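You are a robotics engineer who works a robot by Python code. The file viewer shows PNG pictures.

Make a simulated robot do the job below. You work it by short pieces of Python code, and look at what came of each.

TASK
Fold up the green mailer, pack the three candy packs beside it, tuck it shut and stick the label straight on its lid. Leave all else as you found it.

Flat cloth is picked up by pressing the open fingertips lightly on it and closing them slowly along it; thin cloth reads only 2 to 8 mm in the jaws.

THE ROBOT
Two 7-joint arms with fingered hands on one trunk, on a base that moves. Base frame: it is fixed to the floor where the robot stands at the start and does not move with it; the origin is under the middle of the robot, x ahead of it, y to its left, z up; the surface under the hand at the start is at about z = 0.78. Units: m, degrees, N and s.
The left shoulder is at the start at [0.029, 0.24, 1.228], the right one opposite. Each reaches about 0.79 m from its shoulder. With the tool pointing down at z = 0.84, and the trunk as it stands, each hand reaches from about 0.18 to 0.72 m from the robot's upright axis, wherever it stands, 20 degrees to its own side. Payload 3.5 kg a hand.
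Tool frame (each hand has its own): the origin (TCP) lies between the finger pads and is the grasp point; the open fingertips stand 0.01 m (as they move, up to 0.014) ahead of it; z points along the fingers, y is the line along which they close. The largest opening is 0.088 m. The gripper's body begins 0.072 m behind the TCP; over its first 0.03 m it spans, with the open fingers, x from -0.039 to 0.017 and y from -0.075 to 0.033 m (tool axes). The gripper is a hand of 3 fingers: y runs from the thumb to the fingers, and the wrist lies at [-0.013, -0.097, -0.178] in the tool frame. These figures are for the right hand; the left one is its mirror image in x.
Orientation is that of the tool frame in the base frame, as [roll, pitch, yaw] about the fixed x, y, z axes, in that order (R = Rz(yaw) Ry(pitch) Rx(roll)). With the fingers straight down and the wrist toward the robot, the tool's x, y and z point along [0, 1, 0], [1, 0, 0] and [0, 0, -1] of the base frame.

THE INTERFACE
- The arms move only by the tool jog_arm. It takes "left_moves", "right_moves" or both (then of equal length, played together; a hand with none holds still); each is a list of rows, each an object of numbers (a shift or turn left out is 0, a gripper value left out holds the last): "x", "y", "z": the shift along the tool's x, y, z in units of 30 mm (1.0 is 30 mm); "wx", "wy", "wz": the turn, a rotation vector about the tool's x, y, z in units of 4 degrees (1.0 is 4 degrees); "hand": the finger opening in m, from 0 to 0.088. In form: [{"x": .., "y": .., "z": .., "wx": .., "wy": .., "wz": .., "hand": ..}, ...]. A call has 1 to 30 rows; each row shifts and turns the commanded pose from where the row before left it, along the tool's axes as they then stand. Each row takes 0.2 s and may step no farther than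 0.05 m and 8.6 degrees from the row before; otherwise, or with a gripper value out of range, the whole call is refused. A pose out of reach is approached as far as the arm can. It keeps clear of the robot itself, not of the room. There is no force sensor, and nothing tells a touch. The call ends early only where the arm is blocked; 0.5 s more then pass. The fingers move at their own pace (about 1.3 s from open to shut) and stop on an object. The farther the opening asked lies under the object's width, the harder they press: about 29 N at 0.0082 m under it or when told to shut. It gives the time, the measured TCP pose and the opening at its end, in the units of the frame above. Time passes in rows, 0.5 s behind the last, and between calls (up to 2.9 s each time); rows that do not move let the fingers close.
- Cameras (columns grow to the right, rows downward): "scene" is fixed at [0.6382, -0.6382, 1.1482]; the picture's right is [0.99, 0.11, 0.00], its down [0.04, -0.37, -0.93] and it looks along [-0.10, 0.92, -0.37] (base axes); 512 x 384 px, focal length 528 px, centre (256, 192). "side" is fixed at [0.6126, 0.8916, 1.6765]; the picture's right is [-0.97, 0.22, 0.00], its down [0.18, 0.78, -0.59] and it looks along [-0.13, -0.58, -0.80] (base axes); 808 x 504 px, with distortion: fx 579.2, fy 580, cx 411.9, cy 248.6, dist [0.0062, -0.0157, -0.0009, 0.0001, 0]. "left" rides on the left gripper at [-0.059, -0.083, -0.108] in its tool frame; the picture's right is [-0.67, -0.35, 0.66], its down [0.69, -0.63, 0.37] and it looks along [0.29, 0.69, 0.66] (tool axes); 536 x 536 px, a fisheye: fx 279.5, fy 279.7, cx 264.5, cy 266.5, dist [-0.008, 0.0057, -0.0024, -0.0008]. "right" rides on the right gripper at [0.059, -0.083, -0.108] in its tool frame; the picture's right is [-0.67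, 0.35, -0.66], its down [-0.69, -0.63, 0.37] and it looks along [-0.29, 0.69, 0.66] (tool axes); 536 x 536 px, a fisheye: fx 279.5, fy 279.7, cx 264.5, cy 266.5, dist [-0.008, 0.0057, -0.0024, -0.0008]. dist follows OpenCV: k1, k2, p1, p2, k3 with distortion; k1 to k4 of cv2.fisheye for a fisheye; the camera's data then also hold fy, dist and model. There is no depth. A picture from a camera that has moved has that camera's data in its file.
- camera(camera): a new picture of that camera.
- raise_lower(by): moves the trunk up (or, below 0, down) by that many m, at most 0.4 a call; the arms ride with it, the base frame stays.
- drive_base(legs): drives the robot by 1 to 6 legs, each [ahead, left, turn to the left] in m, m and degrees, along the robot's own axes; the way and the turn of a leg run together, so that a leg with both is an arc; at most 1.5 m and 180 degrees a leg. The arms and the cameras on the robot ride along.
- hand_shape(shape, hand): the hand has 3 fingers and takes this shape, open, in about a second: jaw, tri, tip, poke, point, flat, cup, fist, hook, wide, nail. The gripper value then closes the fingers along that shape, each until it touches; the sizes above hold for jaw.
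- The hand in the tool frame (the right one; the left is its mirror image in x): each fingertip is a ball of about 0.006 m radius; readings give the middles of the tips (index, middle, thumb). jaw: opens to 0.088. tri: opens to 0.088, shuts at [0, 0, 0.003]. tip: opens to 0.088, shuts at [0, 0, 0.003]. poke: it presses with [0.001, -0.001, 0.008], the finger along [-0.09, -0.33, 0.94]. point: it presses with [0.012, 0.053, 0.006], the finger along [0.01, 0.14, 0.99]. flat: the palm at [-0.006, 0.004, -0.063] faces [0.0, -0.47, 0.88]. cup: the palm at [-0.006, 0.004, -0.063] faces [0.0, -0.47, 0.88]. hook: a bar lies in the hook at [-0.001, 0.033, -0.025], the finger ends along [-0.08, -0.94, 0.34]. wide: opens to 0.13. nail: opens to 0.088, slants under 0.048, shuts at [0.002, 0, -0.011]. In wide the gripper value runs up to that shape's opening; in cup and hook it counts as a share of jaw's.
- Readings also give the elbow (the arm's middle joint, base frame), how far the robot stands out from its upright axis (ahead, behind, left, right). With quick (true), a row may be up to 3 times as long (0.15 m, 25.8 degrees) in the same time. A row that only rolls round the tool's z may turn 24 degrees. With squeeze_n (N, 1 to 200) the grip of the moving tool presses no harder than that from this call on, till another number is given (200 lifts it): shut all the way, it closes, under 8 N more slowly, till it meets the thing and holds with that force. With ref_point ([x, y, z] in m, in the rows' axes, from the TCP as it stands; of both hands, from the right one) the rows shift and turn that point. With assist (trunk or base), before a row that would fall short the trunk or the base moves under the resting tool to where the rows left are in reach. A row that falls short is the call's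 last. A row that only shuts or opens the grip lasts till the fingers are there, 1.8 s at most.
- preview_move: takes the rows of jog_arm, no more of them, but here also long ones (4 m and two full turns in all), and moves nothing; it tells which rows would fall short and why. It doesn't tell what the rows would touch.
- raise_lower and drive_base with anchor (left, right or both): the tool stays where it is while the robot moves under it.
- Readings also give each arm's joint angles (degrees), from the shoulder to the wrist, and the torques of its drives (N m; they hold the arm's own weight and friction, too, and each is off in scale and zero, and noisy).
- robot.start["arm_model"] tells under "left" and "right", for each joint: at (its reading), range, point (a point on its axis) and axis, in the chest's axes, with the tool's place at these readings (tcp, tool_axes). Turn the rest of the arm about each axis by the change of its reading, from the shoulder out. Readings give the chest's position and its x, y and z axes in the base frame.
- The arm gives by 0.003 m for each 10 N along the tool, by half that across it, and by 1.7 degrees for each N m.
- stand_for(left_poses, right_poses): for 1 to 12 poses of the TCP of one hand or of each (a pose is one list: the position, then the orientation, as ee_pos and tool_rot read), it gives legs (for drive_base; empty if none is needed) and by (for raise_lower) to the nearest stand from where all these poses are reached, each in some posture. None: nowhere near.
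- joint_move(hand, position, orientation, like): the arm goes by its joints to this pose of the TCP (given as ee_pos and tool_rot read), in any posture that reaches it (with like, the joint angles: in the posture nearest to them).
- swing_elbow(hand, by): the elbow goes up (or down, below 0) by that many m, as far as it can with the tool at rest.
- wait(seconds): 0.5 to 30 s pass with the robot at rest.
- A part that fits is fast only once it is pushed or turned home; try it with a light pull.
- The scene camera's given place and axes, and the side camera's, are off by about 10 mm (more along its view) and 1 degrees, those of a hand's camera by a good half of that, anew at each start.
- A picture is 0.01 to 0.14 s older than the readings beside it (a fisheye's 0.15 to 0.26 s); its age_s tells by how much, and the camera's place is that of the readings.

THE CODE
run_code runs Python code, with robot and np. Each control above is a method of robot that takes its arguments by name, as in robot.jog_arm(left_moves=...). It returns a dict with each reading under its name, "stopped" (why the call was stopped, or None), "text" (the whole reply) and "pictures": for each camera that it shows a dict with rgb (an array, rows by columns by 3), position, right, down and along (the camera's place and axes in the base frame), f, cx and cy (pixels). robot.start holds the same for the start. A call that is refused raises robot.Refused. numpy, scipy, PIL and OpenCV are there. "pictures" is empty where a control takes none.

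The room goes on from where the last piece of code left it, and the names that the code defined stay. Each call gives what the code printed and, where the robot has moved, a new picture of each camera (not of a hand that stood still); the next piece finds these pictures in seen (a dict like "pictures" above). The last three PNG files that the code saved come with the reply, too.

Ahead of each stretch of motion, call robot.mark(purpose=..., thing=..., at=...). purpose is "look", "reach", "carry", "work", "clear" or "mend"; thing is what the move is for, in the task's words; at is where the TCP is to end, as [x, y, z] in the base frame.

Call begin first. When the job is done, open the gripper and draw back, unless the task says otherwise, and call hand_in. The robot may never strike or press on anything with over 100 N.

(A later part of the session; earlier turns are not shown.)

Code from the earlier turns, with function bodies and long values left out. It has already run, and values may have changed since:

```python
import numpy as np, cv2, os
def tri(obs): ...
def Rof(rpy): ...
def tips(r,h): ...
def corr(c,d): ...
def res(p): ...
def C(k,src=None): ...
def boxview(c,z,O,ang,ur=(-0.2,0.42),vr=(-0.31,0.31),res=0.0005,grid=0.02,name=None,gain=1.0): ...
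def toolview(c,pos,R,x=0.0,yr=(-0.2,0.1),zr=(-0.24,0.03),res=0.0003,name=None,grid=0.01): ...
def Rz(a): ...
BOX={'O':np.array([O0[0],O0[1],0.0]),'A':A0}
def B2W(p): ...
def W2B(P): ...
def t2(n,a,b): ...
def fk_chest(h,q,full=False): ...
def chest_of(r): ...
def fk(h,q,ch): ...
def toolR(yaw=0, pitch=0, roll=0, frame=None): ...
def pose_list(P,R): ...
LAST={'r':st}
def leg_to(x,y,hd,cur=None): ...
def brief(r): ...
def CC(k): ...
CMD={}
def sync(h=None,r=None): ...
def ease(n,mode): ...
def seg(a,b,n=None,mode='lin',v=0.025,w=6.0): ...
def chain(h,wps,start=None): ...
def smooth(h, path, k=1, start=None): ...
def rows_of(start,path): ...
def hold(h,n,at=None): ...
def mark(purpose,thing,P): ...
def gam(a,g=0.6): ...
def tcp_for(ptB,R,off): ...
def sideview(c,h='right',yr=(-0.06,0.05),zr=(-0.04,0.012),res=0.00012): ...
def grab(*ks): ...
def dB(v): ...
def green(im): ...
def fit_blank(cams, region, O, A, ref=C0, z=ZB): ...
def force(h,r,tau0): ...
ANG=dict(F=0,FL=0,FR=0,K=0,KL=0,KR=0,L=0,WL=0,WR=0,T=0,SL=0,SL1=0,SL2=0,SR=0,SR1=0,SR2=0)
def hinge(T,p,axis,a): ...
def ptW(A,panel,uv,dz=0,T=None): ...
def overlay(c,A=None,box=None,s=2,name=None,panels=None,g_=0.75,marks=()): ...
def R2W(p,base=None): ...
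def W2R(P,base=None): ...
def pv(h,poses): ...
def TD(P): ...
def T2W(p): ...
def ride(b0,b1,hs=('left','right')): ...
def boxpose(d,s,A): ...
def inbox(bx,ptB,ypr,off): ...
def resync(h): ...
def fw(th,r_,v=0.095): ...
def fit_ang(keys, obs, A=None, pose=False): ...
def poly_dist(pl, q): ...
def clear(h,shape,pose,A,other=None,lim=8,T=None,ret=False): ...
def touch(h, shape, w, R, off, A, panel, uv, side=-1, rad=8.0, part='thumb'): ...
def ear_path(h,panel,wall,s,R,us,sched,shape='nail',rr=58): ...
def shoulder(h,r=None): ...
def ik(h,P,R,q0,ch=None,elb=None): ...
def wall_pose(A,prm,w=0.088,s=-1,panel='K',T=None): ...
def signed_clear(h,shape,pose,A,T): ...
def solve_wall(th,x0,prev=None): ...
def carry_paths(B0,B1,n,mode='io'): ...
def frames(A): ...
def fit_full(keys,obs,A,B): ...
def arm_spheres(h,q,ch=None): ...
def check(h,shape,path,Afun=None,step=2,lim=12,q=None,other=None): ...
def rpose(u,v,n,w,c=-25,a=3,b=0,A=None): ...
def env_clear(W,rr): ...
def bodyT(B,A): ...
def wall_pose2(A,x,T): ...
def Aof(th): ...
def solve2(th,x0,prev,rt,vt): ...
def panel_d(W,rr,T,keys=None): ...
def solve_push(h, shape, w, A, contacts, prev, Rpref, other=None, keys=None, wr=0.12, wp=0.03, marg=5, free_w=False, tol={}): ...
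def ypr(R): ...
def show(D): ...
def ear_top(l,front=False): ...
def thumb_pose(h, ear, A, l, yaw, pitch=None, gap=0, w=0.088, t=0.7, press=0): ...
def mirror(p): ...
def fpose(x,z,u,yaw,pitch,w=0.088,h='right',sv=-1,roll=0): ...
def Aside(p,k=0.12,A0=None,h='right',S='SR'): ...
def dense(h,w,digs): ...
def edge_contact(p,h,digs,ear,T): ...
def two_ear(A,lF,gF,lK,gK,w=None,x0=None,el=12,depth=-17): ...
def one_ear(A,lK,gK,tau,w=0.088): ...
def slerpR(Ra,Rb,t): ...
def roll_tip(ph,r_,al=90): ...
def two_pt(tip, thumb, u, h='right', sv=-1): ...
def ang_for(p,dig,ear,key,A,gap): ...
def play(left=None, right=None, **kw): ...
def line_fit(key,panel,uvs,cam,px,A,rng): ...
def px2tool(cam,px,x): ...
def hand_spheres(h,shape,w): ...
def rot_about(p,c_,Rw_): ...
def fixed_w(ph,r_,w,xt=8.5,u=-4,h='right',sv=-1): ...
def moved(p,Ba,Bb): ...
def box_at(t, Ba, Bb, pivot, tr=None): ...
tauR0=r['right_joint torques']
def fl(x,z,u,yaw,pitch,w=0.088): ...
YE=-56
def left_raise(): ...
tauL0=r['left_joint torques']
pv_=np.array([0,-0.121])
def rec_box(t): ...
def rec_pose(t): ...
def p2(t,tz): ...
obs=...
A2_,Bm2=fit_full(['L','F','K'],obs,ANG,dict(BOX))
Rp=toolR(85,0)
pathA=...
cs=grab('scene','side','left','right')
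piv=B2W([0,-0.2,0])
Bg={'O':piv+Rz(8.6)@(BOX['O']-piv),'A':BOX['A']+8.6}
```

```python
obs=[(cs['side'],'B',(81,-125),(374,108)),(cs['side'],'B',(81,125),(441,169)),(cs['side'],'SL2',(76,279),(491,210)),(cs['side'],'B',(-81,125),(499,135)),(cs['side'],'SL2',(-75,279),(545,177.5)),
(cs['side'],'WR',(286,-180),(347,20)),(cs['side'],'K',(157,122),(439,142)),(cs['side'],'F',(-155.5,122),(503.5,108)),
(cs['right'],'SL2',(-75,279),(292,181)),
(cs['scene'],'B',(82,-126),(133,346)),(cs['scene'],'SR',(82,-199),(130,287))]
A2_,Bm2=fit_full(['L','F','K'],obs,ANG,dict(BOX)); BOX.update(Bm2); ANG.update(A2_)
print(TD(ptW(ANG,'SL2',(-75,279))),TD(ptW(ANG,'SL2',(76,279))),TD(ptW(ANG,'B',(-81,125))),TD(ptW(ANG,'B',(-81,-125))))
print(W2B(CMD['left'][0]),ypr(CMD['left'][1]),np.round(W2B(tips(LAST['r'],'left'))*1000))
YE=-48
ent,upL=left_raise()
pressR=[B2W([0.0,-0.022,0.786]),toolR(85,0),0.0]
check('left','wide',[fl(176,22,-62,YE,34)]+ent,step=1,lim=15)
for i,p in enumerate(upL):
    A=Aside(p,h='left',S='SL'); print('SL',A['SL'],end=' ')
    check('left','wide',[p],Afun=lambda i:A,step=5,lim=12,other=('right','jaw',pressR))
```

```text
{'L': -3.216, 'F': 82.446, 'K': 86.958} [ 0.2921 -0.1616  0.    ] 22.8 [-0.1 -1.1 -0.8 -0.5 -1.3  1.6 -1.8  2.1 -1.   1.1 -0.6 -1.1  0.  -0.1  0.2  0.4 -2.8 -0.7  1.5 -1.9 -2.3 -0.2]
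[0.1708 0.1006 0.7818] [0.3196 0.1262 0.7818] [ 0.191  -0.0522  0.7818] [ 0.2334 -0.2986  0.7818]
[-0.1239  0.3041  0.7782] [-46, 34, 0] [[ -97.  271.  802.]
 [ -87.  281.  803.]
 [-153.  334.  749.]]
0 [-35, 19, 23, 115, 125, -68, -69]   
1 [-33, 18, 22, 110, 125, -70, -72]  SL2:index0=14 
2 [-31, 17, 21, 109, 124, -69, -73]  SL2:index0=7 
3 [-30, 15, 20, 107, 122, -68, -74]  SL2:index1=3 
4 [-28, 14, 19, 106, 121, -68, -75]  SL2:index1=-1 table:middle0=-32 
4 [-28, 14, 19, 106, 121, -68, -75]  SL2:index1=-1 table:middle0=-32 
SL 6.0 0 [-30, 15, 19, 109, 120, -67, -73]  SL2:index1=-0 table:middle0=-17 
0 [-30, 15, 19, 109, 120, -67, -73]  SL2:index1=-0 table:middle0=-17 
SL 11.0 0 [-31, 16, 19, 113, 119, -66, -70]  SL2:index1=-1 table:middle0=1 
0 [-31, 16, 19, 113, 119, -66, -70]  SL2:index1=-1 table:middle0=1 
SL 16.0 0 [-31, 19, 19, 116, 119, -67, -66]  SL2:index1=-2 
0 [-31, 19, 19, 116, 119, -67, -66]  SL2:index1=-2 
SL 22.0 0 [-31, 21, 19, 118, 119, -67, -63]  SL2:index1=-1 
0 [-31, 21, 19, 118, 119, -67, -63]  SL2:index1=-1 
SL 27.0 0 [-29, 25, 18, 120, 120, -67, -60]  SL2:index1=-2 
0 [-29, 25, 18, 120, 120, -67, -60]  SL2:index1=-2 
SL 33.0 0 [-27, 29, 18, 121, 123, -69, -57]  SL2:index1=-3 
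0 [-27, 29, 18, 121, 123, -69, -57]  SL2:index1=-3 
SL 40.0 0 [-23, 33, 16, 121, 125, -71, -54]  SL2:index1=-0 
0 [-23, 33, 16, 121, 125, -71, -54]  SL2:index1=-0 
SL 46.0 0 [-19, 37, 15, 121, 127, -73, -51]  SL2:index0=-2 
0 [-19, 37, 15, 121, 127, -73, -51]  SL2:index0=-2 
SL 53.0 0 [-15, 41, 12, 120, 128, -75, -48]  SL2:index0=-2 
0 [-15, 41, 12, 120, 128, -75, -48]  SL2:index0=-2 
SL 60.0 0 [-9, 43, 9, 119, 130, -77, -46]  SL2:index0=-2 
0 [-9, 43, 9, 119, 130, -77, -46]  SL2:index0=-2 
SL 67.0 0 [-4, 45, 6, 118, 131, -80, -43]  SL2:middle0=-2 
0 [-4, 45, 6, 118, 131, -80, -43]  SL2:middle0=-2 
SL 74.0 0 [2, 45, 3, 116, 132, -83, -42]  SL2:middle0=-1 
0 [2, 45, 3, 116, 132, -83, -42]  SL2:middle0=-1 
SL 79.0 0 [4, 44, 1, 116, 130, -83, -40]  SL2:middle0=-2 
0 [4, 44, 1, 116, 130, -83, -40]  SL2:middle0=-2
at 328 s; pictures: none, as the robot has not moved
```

```python
YE=-52
def left_raise():
    ent=chain('left',[(*fl(172,12,-88,-48,34),dict(n=1)),(*fl(172,-12,-80,-50,34),dict(n=2)),(*fl(160,-26,-68,YE,35),dict(n=1)),(*fl(146,-28,-61,YE,35),dict(n=2))])
    up=[]
    for a in [-5,2,9,16,24,32,40,48,56,64,72,79,85]:
        Rr=np.interp(a,[-10,2,20,45,85],[148,144,139,137,137]); f_=np.interp(a,[2,9,20,80],[0,0.05,0.2,1])
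        up.append(fl(Rr*np.cos(np.radians(a)),Rr*np.sin(np.radians(a)),-60+56*f_,YE+(-90-YE)*f_,np.interp(a,[0,40,90],[35,35,32])))
    return ent,up
ent,upL=left_raise()
check('left','wide',ent,step=1,lim=15)
for i,p in enumerate(upL[:5]):
    A=Aside(p,h='left',S='SL'); print('SL',A['SL'],end=' ')
    check('left','wide',[p],Afun=lambda i:A,step=5,lim=15,other=('right','jaw',pressR))
toR=smooth('right',chain('right',[(B2W([-0.045,0.04,0.822]),toolR(86,0),0.0,dict(n=2)),(B2W([-0.005,-0.018,0.806]),toolR(85,0),0.0,dict(n=3))]))
toR+=chain('right',[(B2W([0,-0.022,0.794]),toolR(85,0),0.0,dict(n=1)),(*pressR,dict(n=1))],start=toR[-1])
check('right','jaw',toR,step=2)
print(tauR0, force('right',LAST['r'],tauR0))
```

```text
0 [-38, 16, 23, 115, 126, -70, -73]   
1 [-36, 17, 22, 112, 127, -71, -74]  SL2:index0=15 
2 [-34, 17, 21, 109, 127, -72, -76]  SL2:index0=15 
3 [-30, 17, 20, 104, 127, -73, -77]  SL2:index1=12 
4 [-30, 17, 19, 105, 125, -73, -77]  SL2:index1=6 
5 [-29, 16, 18, 105, 124, -72, -76]  SL2:index1=2 
5 [-29, 16, 18, 105, 124, -72, -76]  SL2:index1=2 
SL 4.0 0 [-30, 17, 19, 108, 124, -71, -74]  SL2:index1=-1 
0 [-30, 17, 19, 108, 124, -71, -74]  SL2:index1=-1 
SL 10.0 0 [-32, 18, 19, 112, 123, -70, -71]  SL2:index1=-1 
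0 [-32, 18, 19, 112, 123, -70, -71]  SL2:index1=-1 
SL 16.0 0 [-32, 20, 19, 115, 123, -70, -68]  SL2:index1=-1 
0 [-32, 20, 19, 115, 123, -70, -68]  SL2:index1=-1 
SL 21.0 0 [-30, 24, 18, 116, 125, -71, -65]  SL2:index1=-1 
0 [-30, 24, 18, 116, 125, -71, -65]  SL2:index1=-1 
SL 27.0 0 [-28, 28, 18, 118, 126, -72, -61]  SL2:index1=-2 
0 [-28, 28, 18, 118, 126, -72, -61]  SL2:index1=-2 
0 [40, 16, -48, 109, 82, -94, 3]   
2 [40, 19, -44, 105, 86, -93, -4]   
4 [40, 22, -41, 100, 90, -92, -11]   
6 [38, 21, -40, 97, 88, -90, -16]  B:thumb0=-6 table:thumb0=-4 
6 [38, 21, -40, 97, 88, -90, -16]  B:thumb0=-6 table:thumb0=-4 
[11.04, 3.52, 3.92, 3.81, 0.16, 0.38, 0.08] [ 0.0146 -4.3674  2.8967]
at 328 s; pictures: none, as the robot has not moved
```

```python
mark('reach','green mailer',ent[-1][0])
r=play(left=hold('left',1)+ent,right=toR)
print(force('right',r,tauR0), np.round(W2B(tips(r,'left'))*1000,1))
cs=grab('side','left')
overlay(cs['left'],ANG,name='/tmp/o2.png')
```

```text
t 331.1 stopped None base [-0.0576, -0.2051, 12.7]
  left B [-0.0877  0.3037  0.7274] [145.2, -0.2, 61.1] w 0.081 wide q [-29.7, 16.3, 18.1, 105.7, 123.7, -71.0, -76.4] elb [-0.4557  0.3842  0.914 ]
  right B [-0.002  -0.0191  0.7914] [-179.9, 0.1, -162.2] w 0.0001 jaw q [38.9, 21.9, -41.1, 97.9, 88.4, -90.2, -14.0] elb [-0.2109 -0.3024  0.9209]
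  err left [ 0.7  0.9 -0.1] [ 0.2  0.4 -0.2] tipsB [[-0.0655, 0.268, 0.7528], [-0.0541, 0.2762, 0.7534], [-0.1132, 0.3351, 0.6982]]
  err right [-2.   2.9  5.4] [ 0.1 -0.1 -0. ] tipsB [[-0.0069, -0.0207, 0.7886], [0.0068, -0.02, 0.7896], [0.0004, -0.0183, 0.7918]]
[ 1.7326 -2.25   20.5964] [[ -65.5  268.   752.8]
 [ -54.1  276.2  753.4]
 [-113.2  335.1  698.2]]
at 332 s; pictures: scene, right, left, side, o2.png
```

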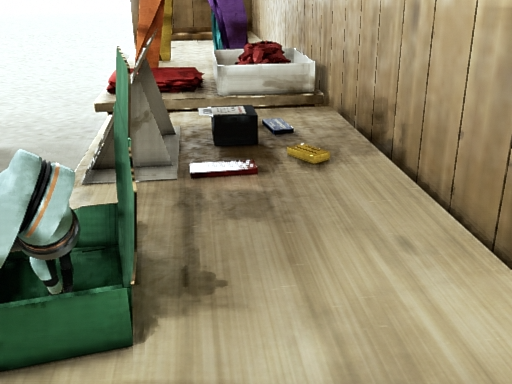

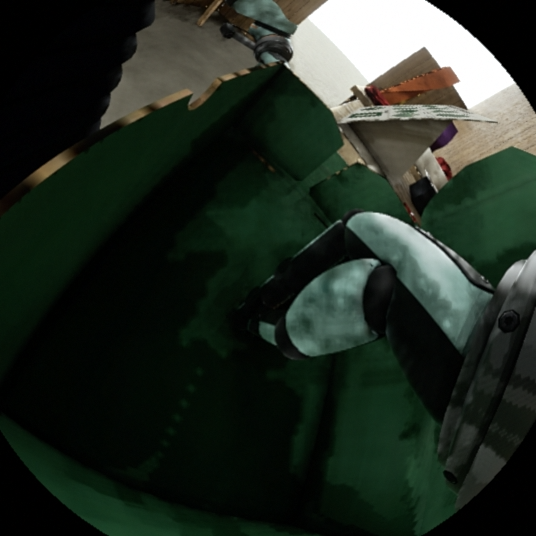

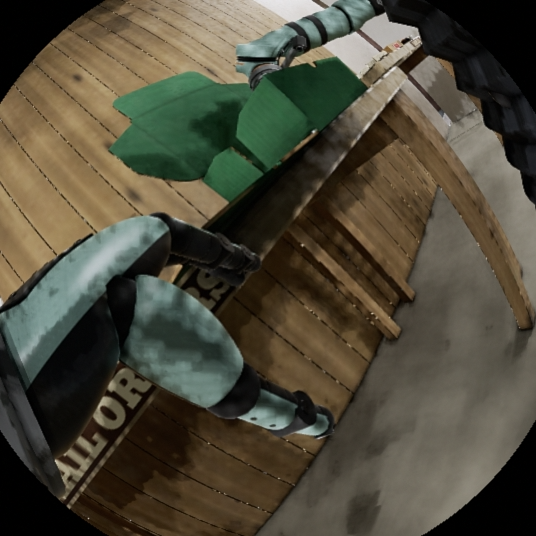

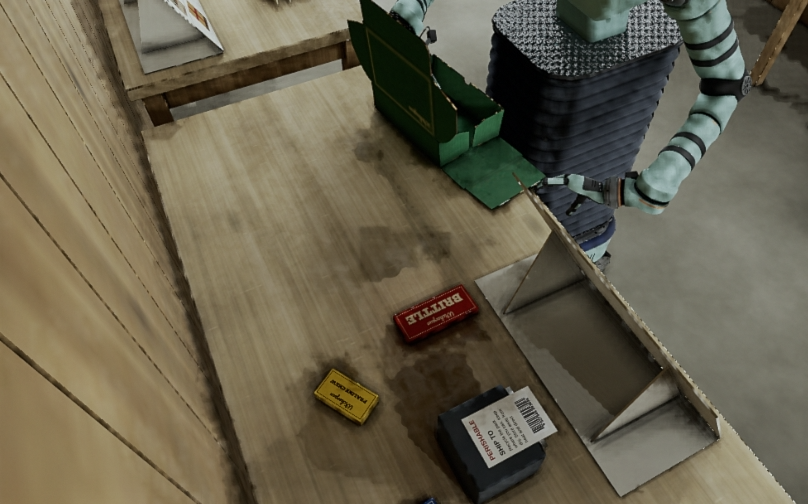

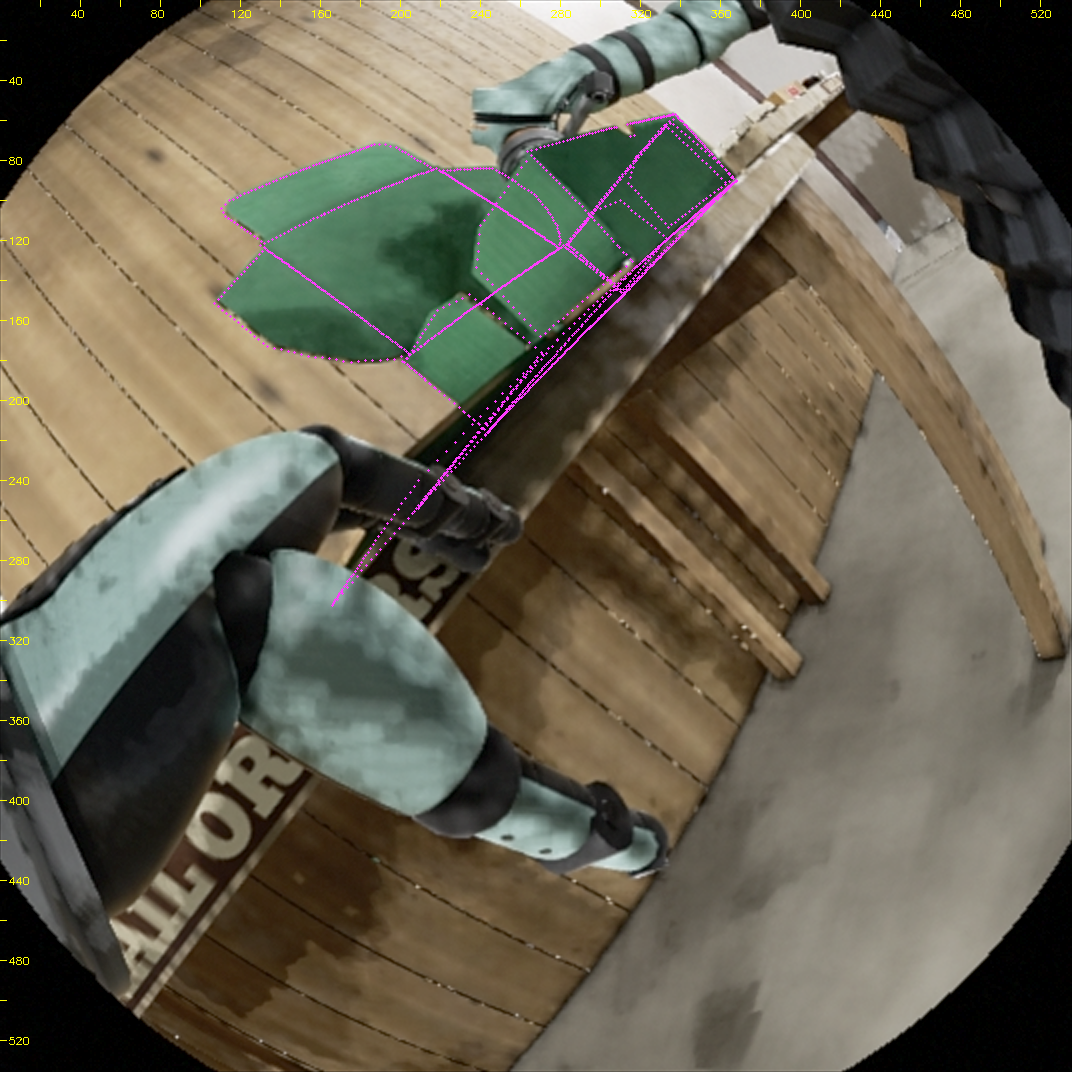

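```python
mark('work','green mailer',upL[-1][0])
r=play(left=upL[:7])
print(force('right',r,tauR0), np.round(W2B(tips(r,'left'))*1000,1))
cs=grab('side','left','scene')
A=Aside(upL[6],h='left',S='SL'); print(A['SL'])
overlay(cs['left'],A,name='/tmp/o2.png'); overlay(cs['side'],A,box=(300,0,620,240),s=4,name='/tmp/o1.png')
```

```text
t 335.0 stopped None base [-0.0577, -0.2051, 12.7]
  left B [-0.051   0.2691  0.8422] [145.4, 0.0, 43.4] w 0.0813 wide q [-22.2, 35.7, 15.8, 118.9, 128.9, -74.6, -55.3] elb [-0.3883  0.4723  0.9405]
  right B [-0.002  -0.0191  0.7914] [-179.9, 0.1, -162.2] w 0.0001 jaw q [38.9, 21.9, -41.1, 97.9, 88.4, -90.2, -14.0] elb [-0.212  -0.3028  0.9218]
  err left [-0.7  0.2 -1.6] [ 0.4  0.2 -0.3] tipsB [[-0.0406, 0.2283, 0.8674], [-0.0268, 0.2326, 0.8679], [-0.066, 0.3069, 0.8131]]
[ 0.0449 -3.6887 21.2763] [[-40.6 228.3 867.4]
 [-26.8 232.6 867.9]
 [-66.  306.9 813.1]]
39.0
at 337 s; pictures: scene, left, side, o2.png, o1.png
```

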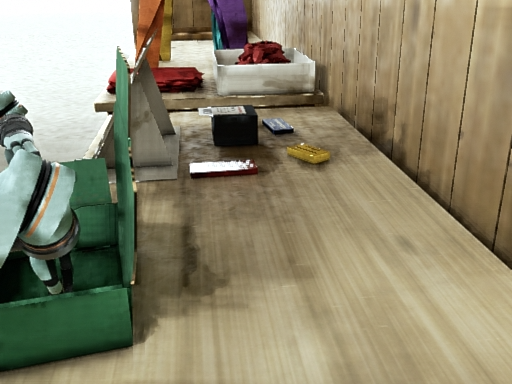

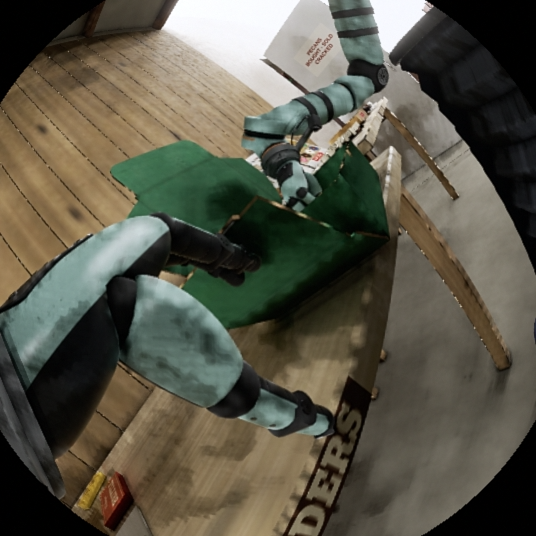

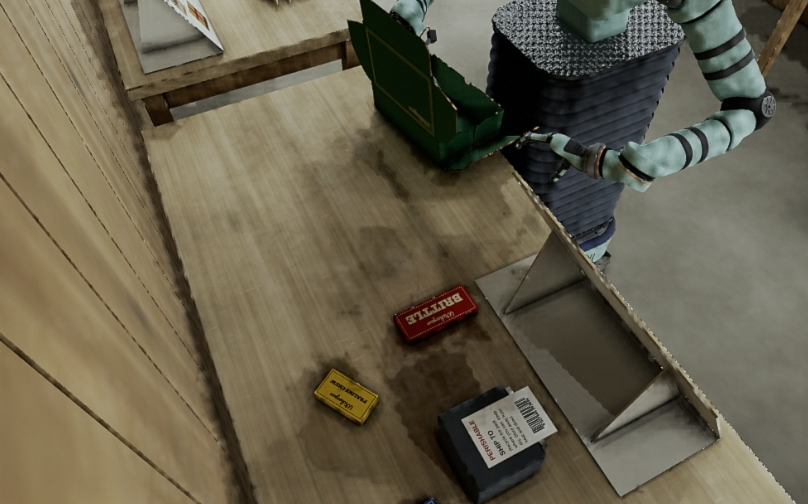

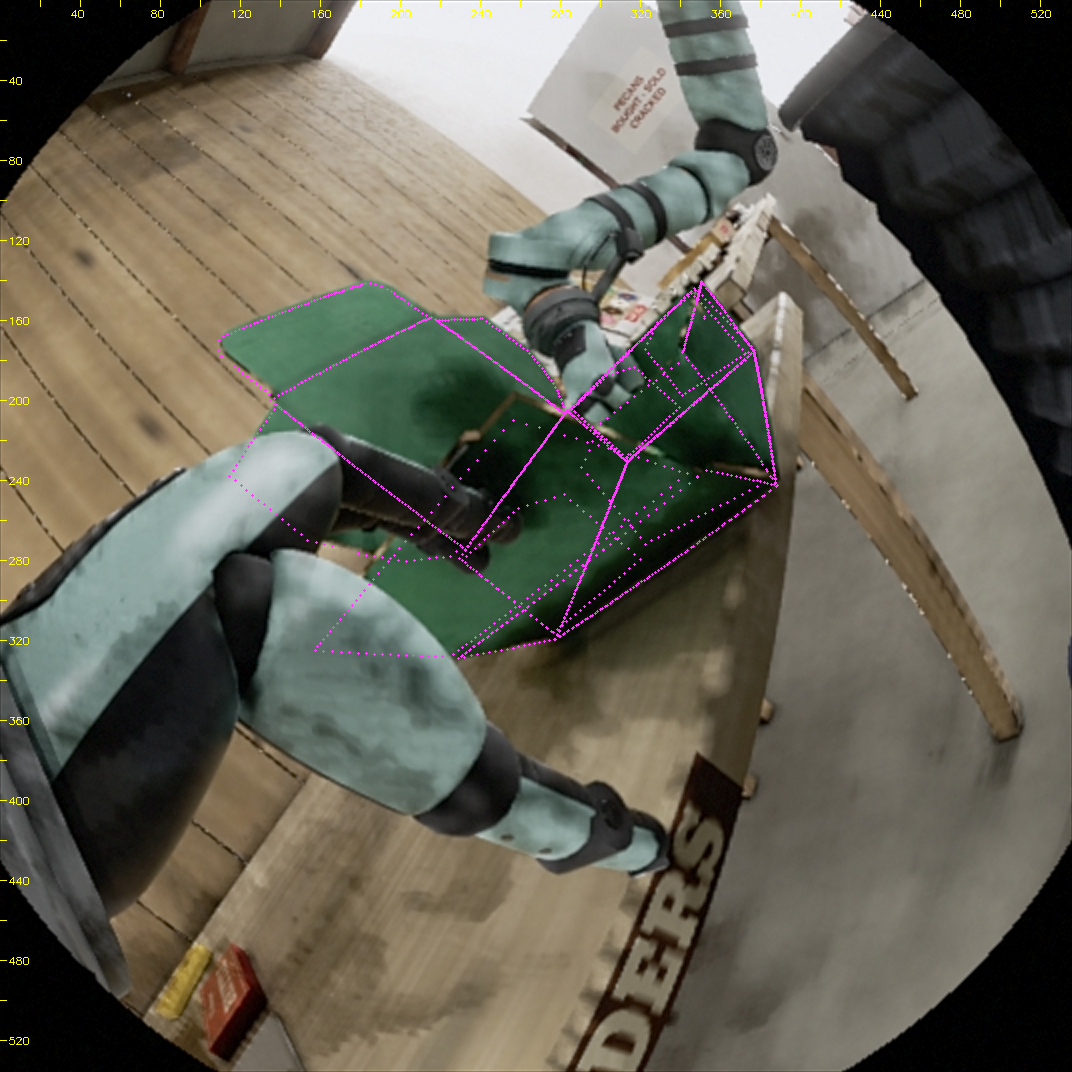

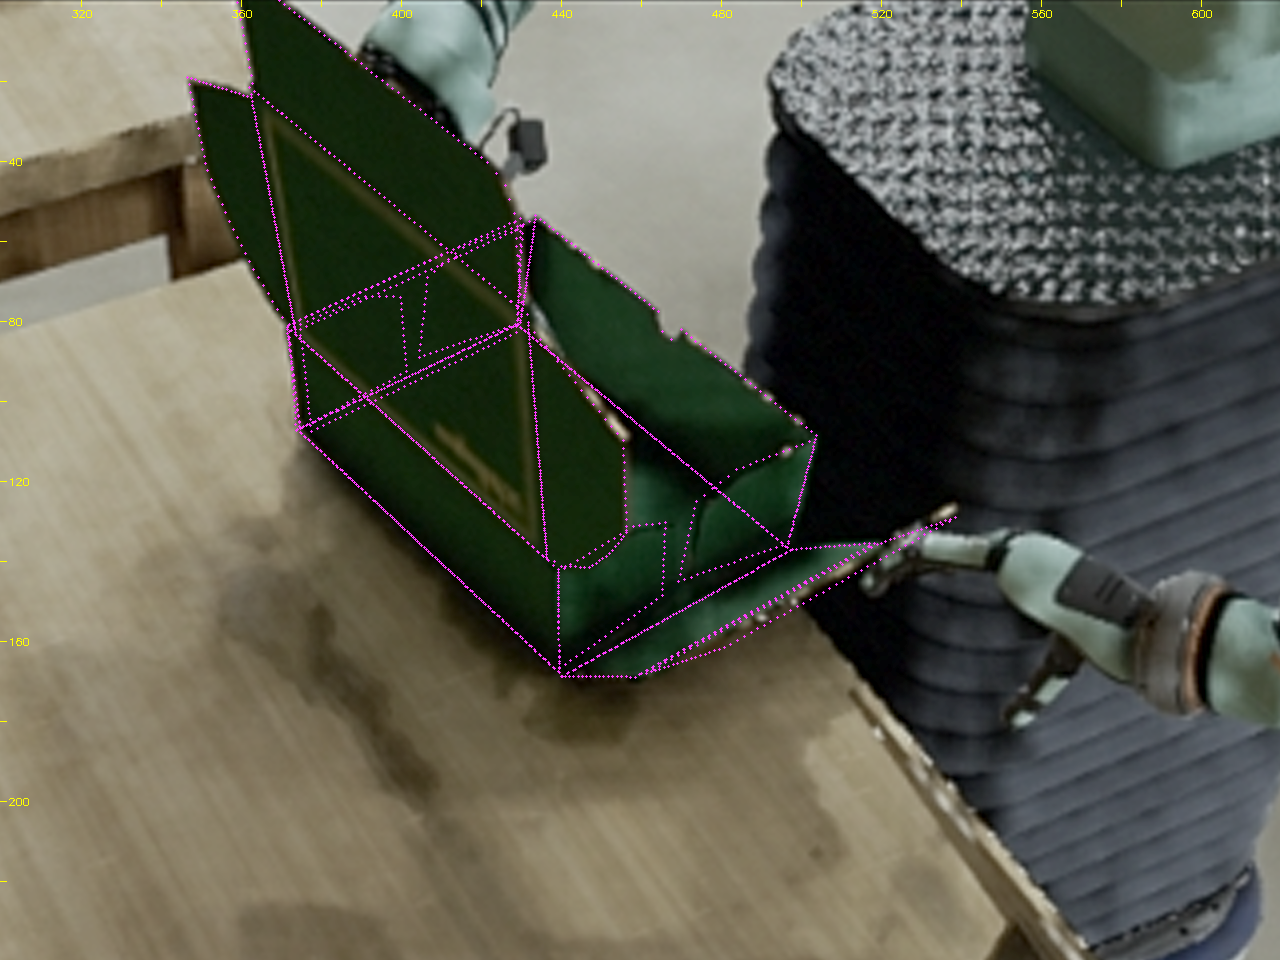

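```python
UL=-4
def flr(ph,r_,pitch,w=0.088,al=90): 
    t=roll_tip(ph,r_,al); return fl(t[0],t[1],UL,-90,pitch,w)
rollL=[fl(0,137.5,UL,-90,33)]+[flr(ph,r_,pt) for ph,r_,pt in [(22,57,33),(34,54.5,34),(46,52,35),(58,50,35),(70,48,35),(81,47,34)]]
phs=[10,22,34,46,58,70,81]
roll2=[flr(ph,r_,pt,w) for ph,r_,pt,w in [(88,43,34,0.074),(95,39,33,0.06),(101,35,32,0.047),(105,33,31,0.044),(115,38,24,0.044),(125,43,17.5,0.044),(134,48,14,0.044)]]
phs+= [88,95,101,105,115,125,134]
oth=('right','jaw',[np.array(LAST['r']['right_ee_pos']),Rof(LAST['r']['right_tool_rot']),0.0])
check('left','wide',rollL+roll2,Afun=lambda i:dict(ANG,SL=90,SL1=phs[i]/2,SL2=phs[i]/2),step=1,lim=14,other=oth)
for ph in [40,60,80,100,120]:
    print(ph,clear('right','jaw',oth[2],dict(ANG,SL=90,SL1=ph/2,SL2=ph/2),lim=40))
print(play(left=upL[7:]+rollL,preview=True)['text'])
```

```text
0 [5, 43, -1, 117, 129, -81, -40]  SL2:middle0=3 
1 [6, 42, -3, 117, 126, -79, -38]  SL2:middle0=-1 
2 [6, 40, -4, 116, 124, -79, -40]  SL2:middle0=-1 
3 [6, 38, -5, 115, 123, -78, -41]  SL2:middle0=-0 
4 [7, 36, -6, 114, 122, -78, -42]  SL2:middle0=-0 
5 [6, 35, -7, 113, 121, -78, -43]  SL2:middle0=-0 
6 [7, 35, -8, 112, 119, -78, -44]  SL2:middle0=-0 
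7 [7, 34, -9, 112, 118, -78, -44]  SL2:middle0=-0 
8 [7, 34, -9, 112, 117, -78, -42]  SL:thumb0=8 SL2:middle0=0 
9 [8, 34, -10, 113, 116, -77, -41]  FL:thumb0=10 SL:thumb0=1 SL2:middle0=0 
10 [8, 35, -10, 113, 115, -77, -40]  FL:thumb0=10 SL:thumb0=1 SL2:index0=0 
11 [11, 37, -13, 116, 108, -78, -32]  FL:thumb0=9 SL:thumb0=0 SL1:thumb1=14 SL2:index0=0 
12 [13, 38, -16, 117, 102, -80, -25]  FL:thumb0=9 SL:thumb0=0 SL1:thumb1=11 SL2:index0=0 
13 [15, 38, -18, 117, 99, -82, -22]  FL:thumb0=9 SL:thumb0=1 SL1:thumb1=11 SL2:index0=0 
13 [15, 38, -18, 117, 99, -82, -22]  FL:thumb0=9 SL:thumb0=1 SL1:thumb1=11 SL2:index0=0 
40 B:thumb0=-1 F:cam=31 FR:cam=32 KR:flange=33 SR:flange=29 SR1:flange=25 SR2:flange=26 table:thumb0=2
60 B:thumb0=-1 F:cam=31 FR:cam=32 KR:flange=33 SR:flange=29 SR1:flange=25 SR2:flange=26 table:thumb0=2
80 B:thumb0=-1 F:cam=31 SL2:index2=33 FR:cam=32 KR:flange=33 SR:flange=29 SR1:flange=25 SR2:flange=26 table:thumb0=2
100 B:thumb0=-1 F:cam=31 SL2:index2=31 FR:cam=32 KR:flange=33 SR:flange=29 SR1:flange=25 SR2:flange=26 table:thumb0=2
120 B:thumb0=-1 F:cam=31 SL2:index2=39 FR:cam=32 KR:flange=33 SR:flange=29 SR1:flange=25 SR2:flange=26 table:thumb0=2
13 rows; every row is in reach
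left fingertips at the last pose, as now bent (base frame): [[0.282, -0.025, 0.874], [0.296, -0.022, 0.874], [0.255, 0.053, 0.821]]
every row is in reach
left fingertips at the last pose, as now bent (base frame): [[0.282, -0.025, 0.874], [0.296, -0.022, 0.874], [0.255, 0.053, 0.821]]
at 339 s; pictures: scene, side
```

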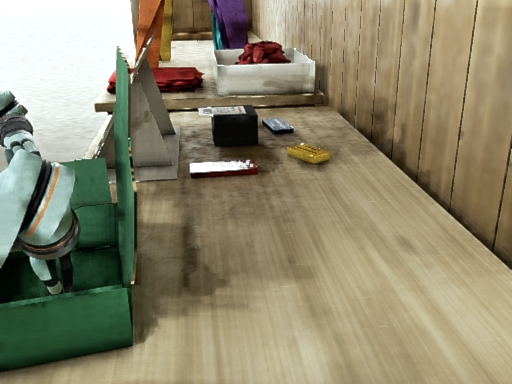

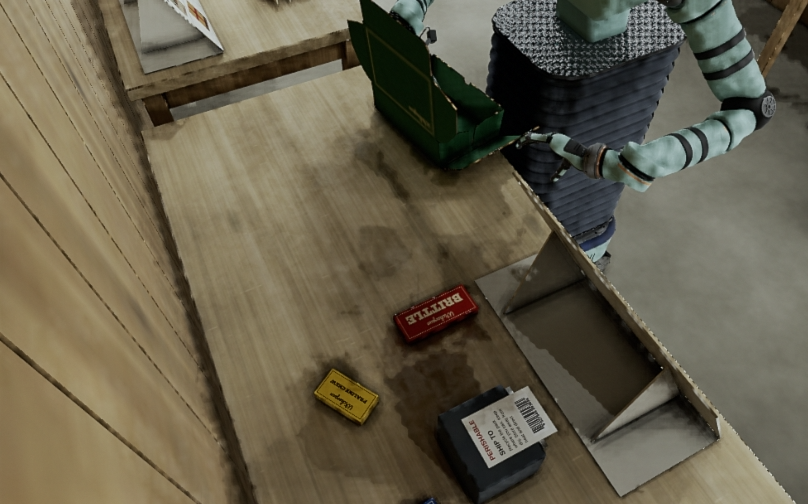

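```python
mark('work','green mailer',rollL[2][0])
r=play(left=upL[7:]+rollL[:3])
print(force('right',r,tauR0), force('left',r,tauL0), np.round(W2B(tips(r,'left'))*1000,1))
cs=grab('side','left','scene','right')
A=dict(ANG,SL=90,SL1=17,SL2=17)
overlay(cs['left'],A,name='/tmp/o2.png'); overlay(cs['side'],A,box=(340,20,560,200),s=5,name='/tmp/o1.png'); overlay(cs['right'],A,name='/tmp/o3.png',g_=0.55)
```

```text
t 342.0 stopped None base [-0.0577, -0.2051, 12.7]
  left B [-0.0046  0.142   0.8846] [146.3, 0.2, 23.0] w 0.0805 wide q [6.5, 41.6, -5.5, 116.5, 124.3, -76.7, -40.3] elb [-0.2356  0.4634  0.9227]
  right B [-0.0019 -0.019   0.7913] [-179.9, 0.1, -162.2] w 0.0001 jaw q [38.9, 22.0, -41.1, 98.1, 88.4, -90.3, -13.8] elb [-0.212  -0.3028  0.9218]
  err left [ 1.4  1.  -1.6] [ 0.3 -0.  -0.3] tipsB [[-0.009, 0.0997, 0.9092], [0.0058, 0.0989, 0.9097], [-0.0056, 0.183, 0.8562]]
[-0.1292 -2.9442 20.0656] [-4.4164 -2.0459 -2.9955] [[ -9.   99.7 909.2]
 [  5.8  98.9 909.7]
 [ -5.6 183.  856.2]]
at 342 s; pictures: scene, left, side, o2.png, o1.png, o3.png
```

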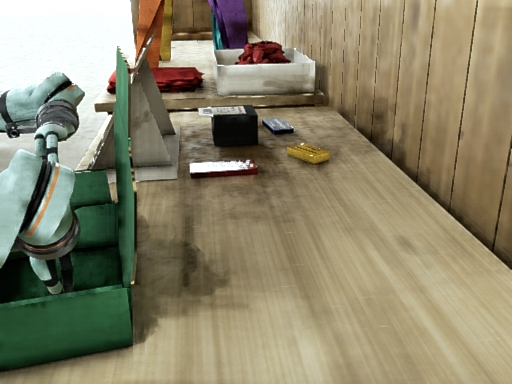

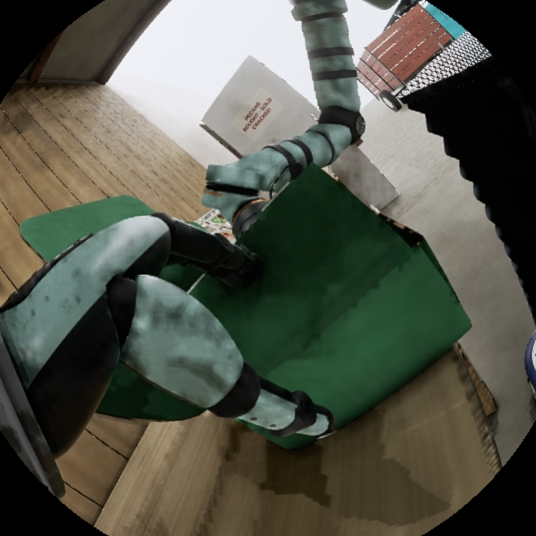

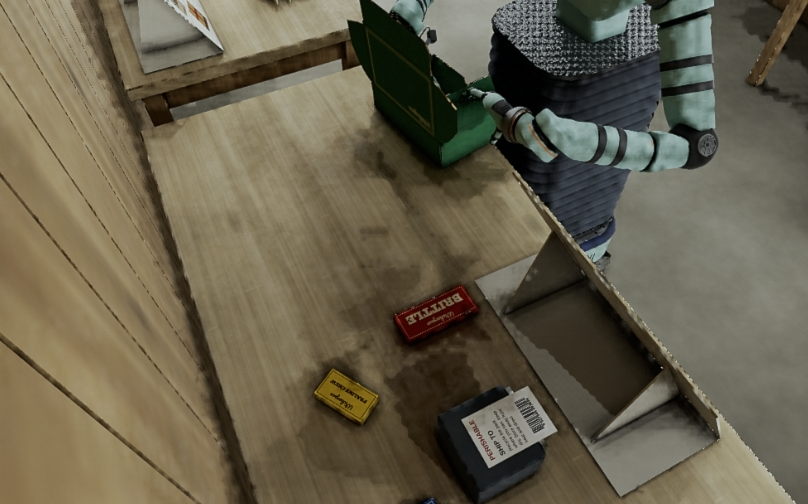

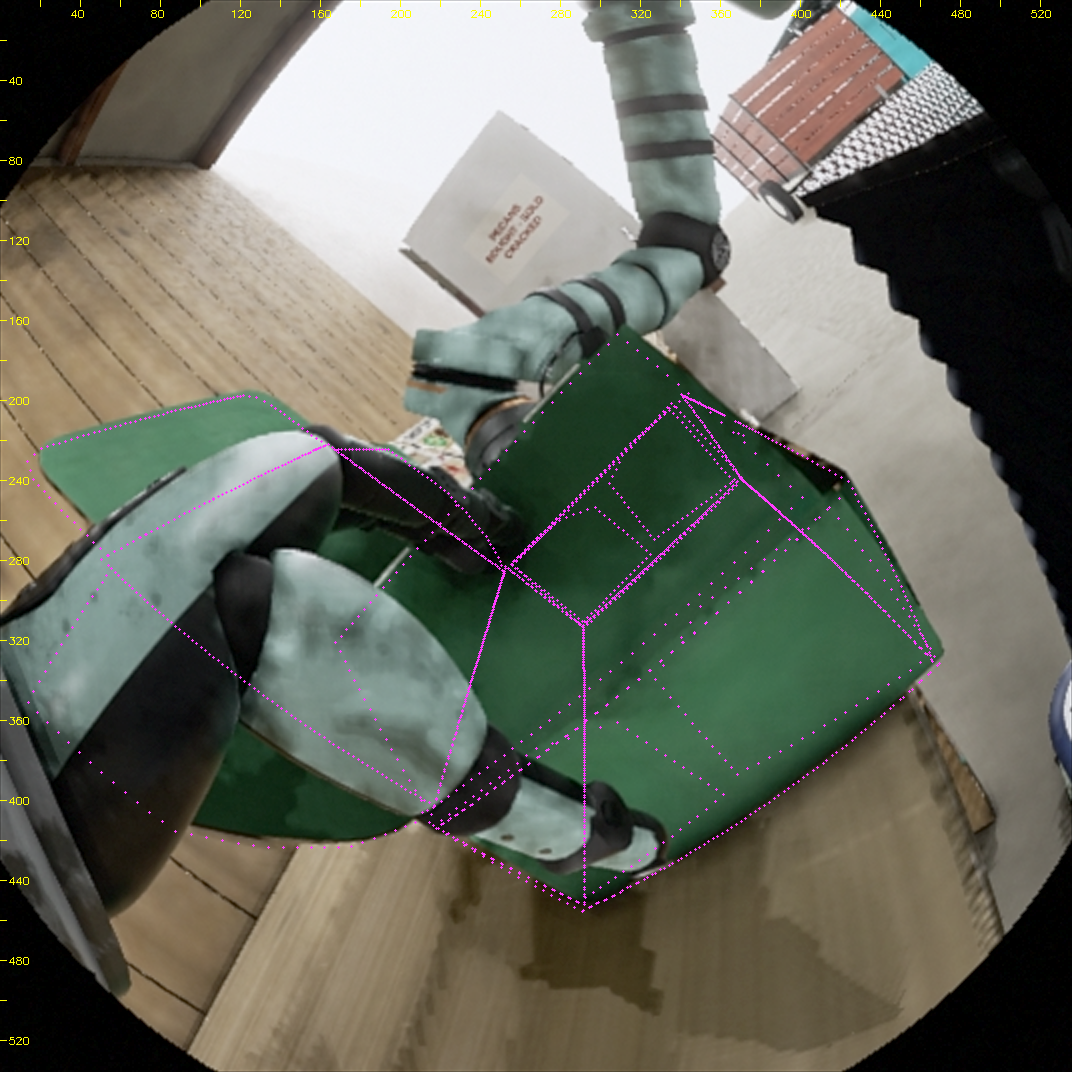

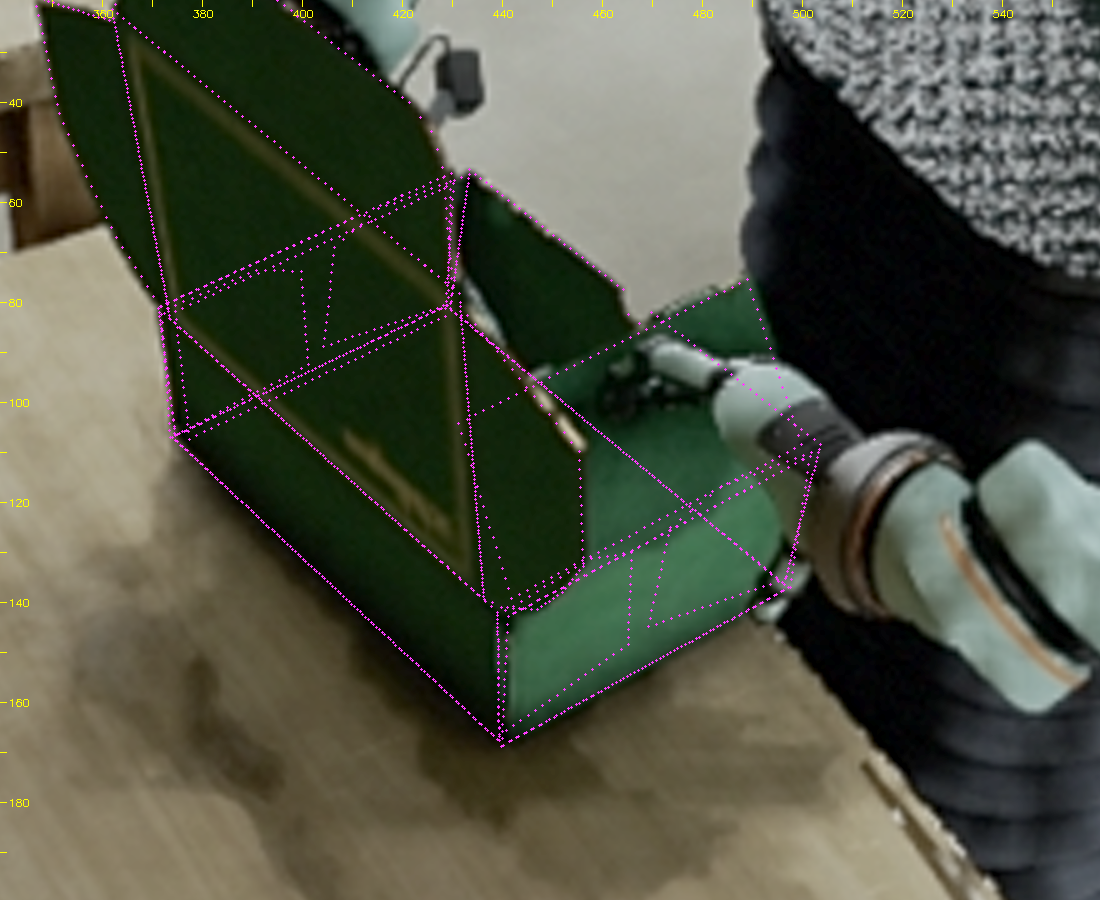

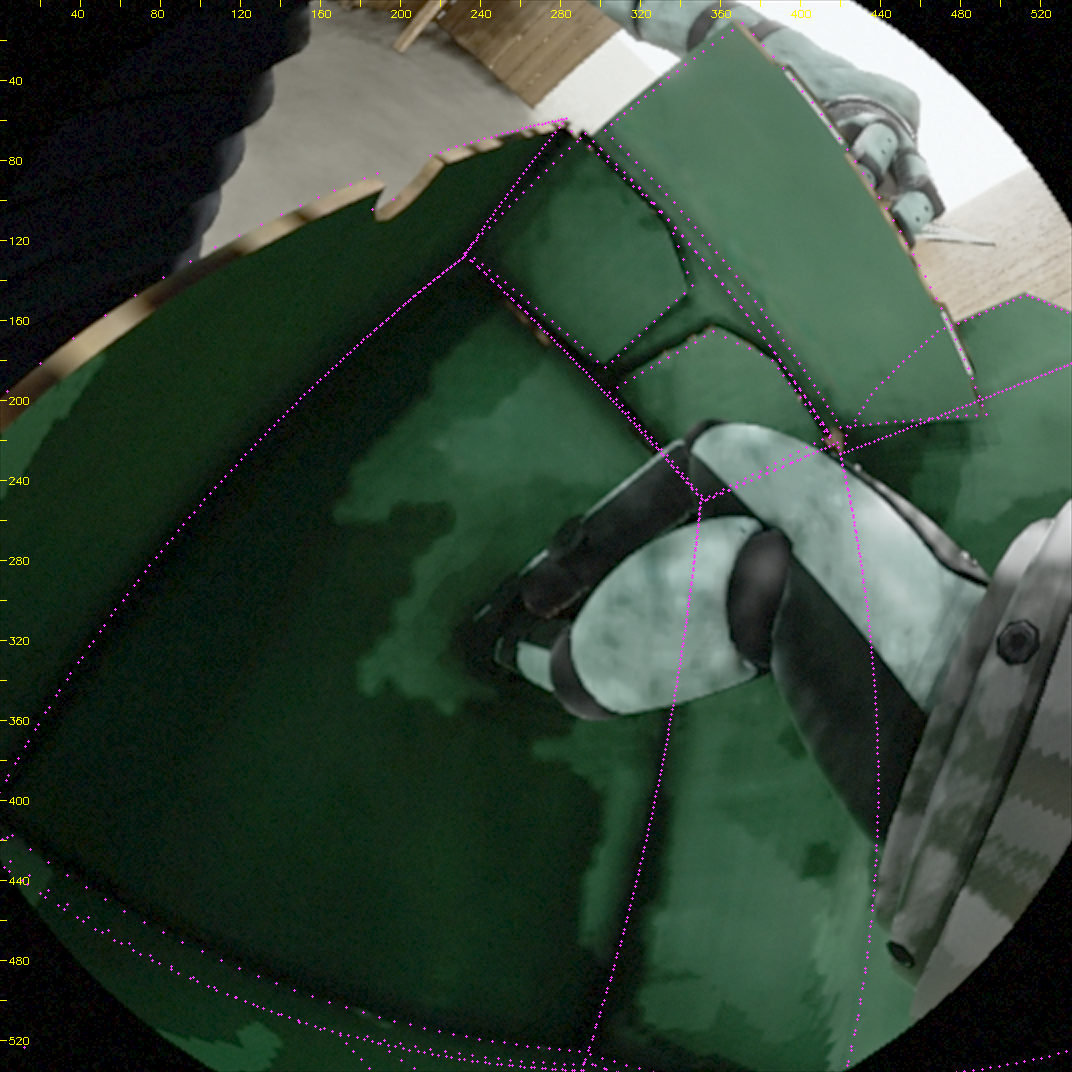

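```python
mark('work','green mailer',roll2[3][0])
r=play(left=rollL[3:]+roll2[:4],squeeze_n=30)
print(force('right',r,tauR0), force('left',r,tauL0), np.round(W2B(tips(r,'left'))*1000,1))
cs=grab('side','left','scene','right')
A=dict(ANG,SL=90,SL1=52,SL2=53)
overlay(cs['left'],A,name='/tmp/o2.png'); overlay(cs['right'],A,name='/tmp/o3.png',g_=0.55)
```

```text
t 344.2 stopped None base [-0.0577, -0.2051, 12.7]
  left B [-0.0054  0.1103  0.846 ] [149.2, 0.3, 22.9] w 0.058 wide q [8.3, 37.0, -11.7, 114.1, 114.7, -74.5, -40.5] elb [-0.2314  0.4396  0.9083]
  right B [-0.0019 -0.019   0.7913] [-180.0, 0.1, -162.2] w 0.0001 jaw q [38.9, 21.9, -41.1, 98.1, 88.4, -90.3, -13.8] elb [-0.212  -0.3028  0.9218]
  err left [ 0.6 -0.6 -0.6] [ 0.2 -0.2 -0.3] tipsB [[-0.0103, 0.0787, 0.8613], [0.0039, 0.0775, 0.861], [-0.0059, 0.1366, 0.826]]
[ 0.3504 -1.7944 20.0784] [-4.153  -2.9749 -1.8529] [[-10.3  78.7 861.3]
 [  3.9  77.5 861. ]
 [ -5.9 136.6 826. ]]
at 345 s; pictures: scene, left, side, o2.png, o3.png
```

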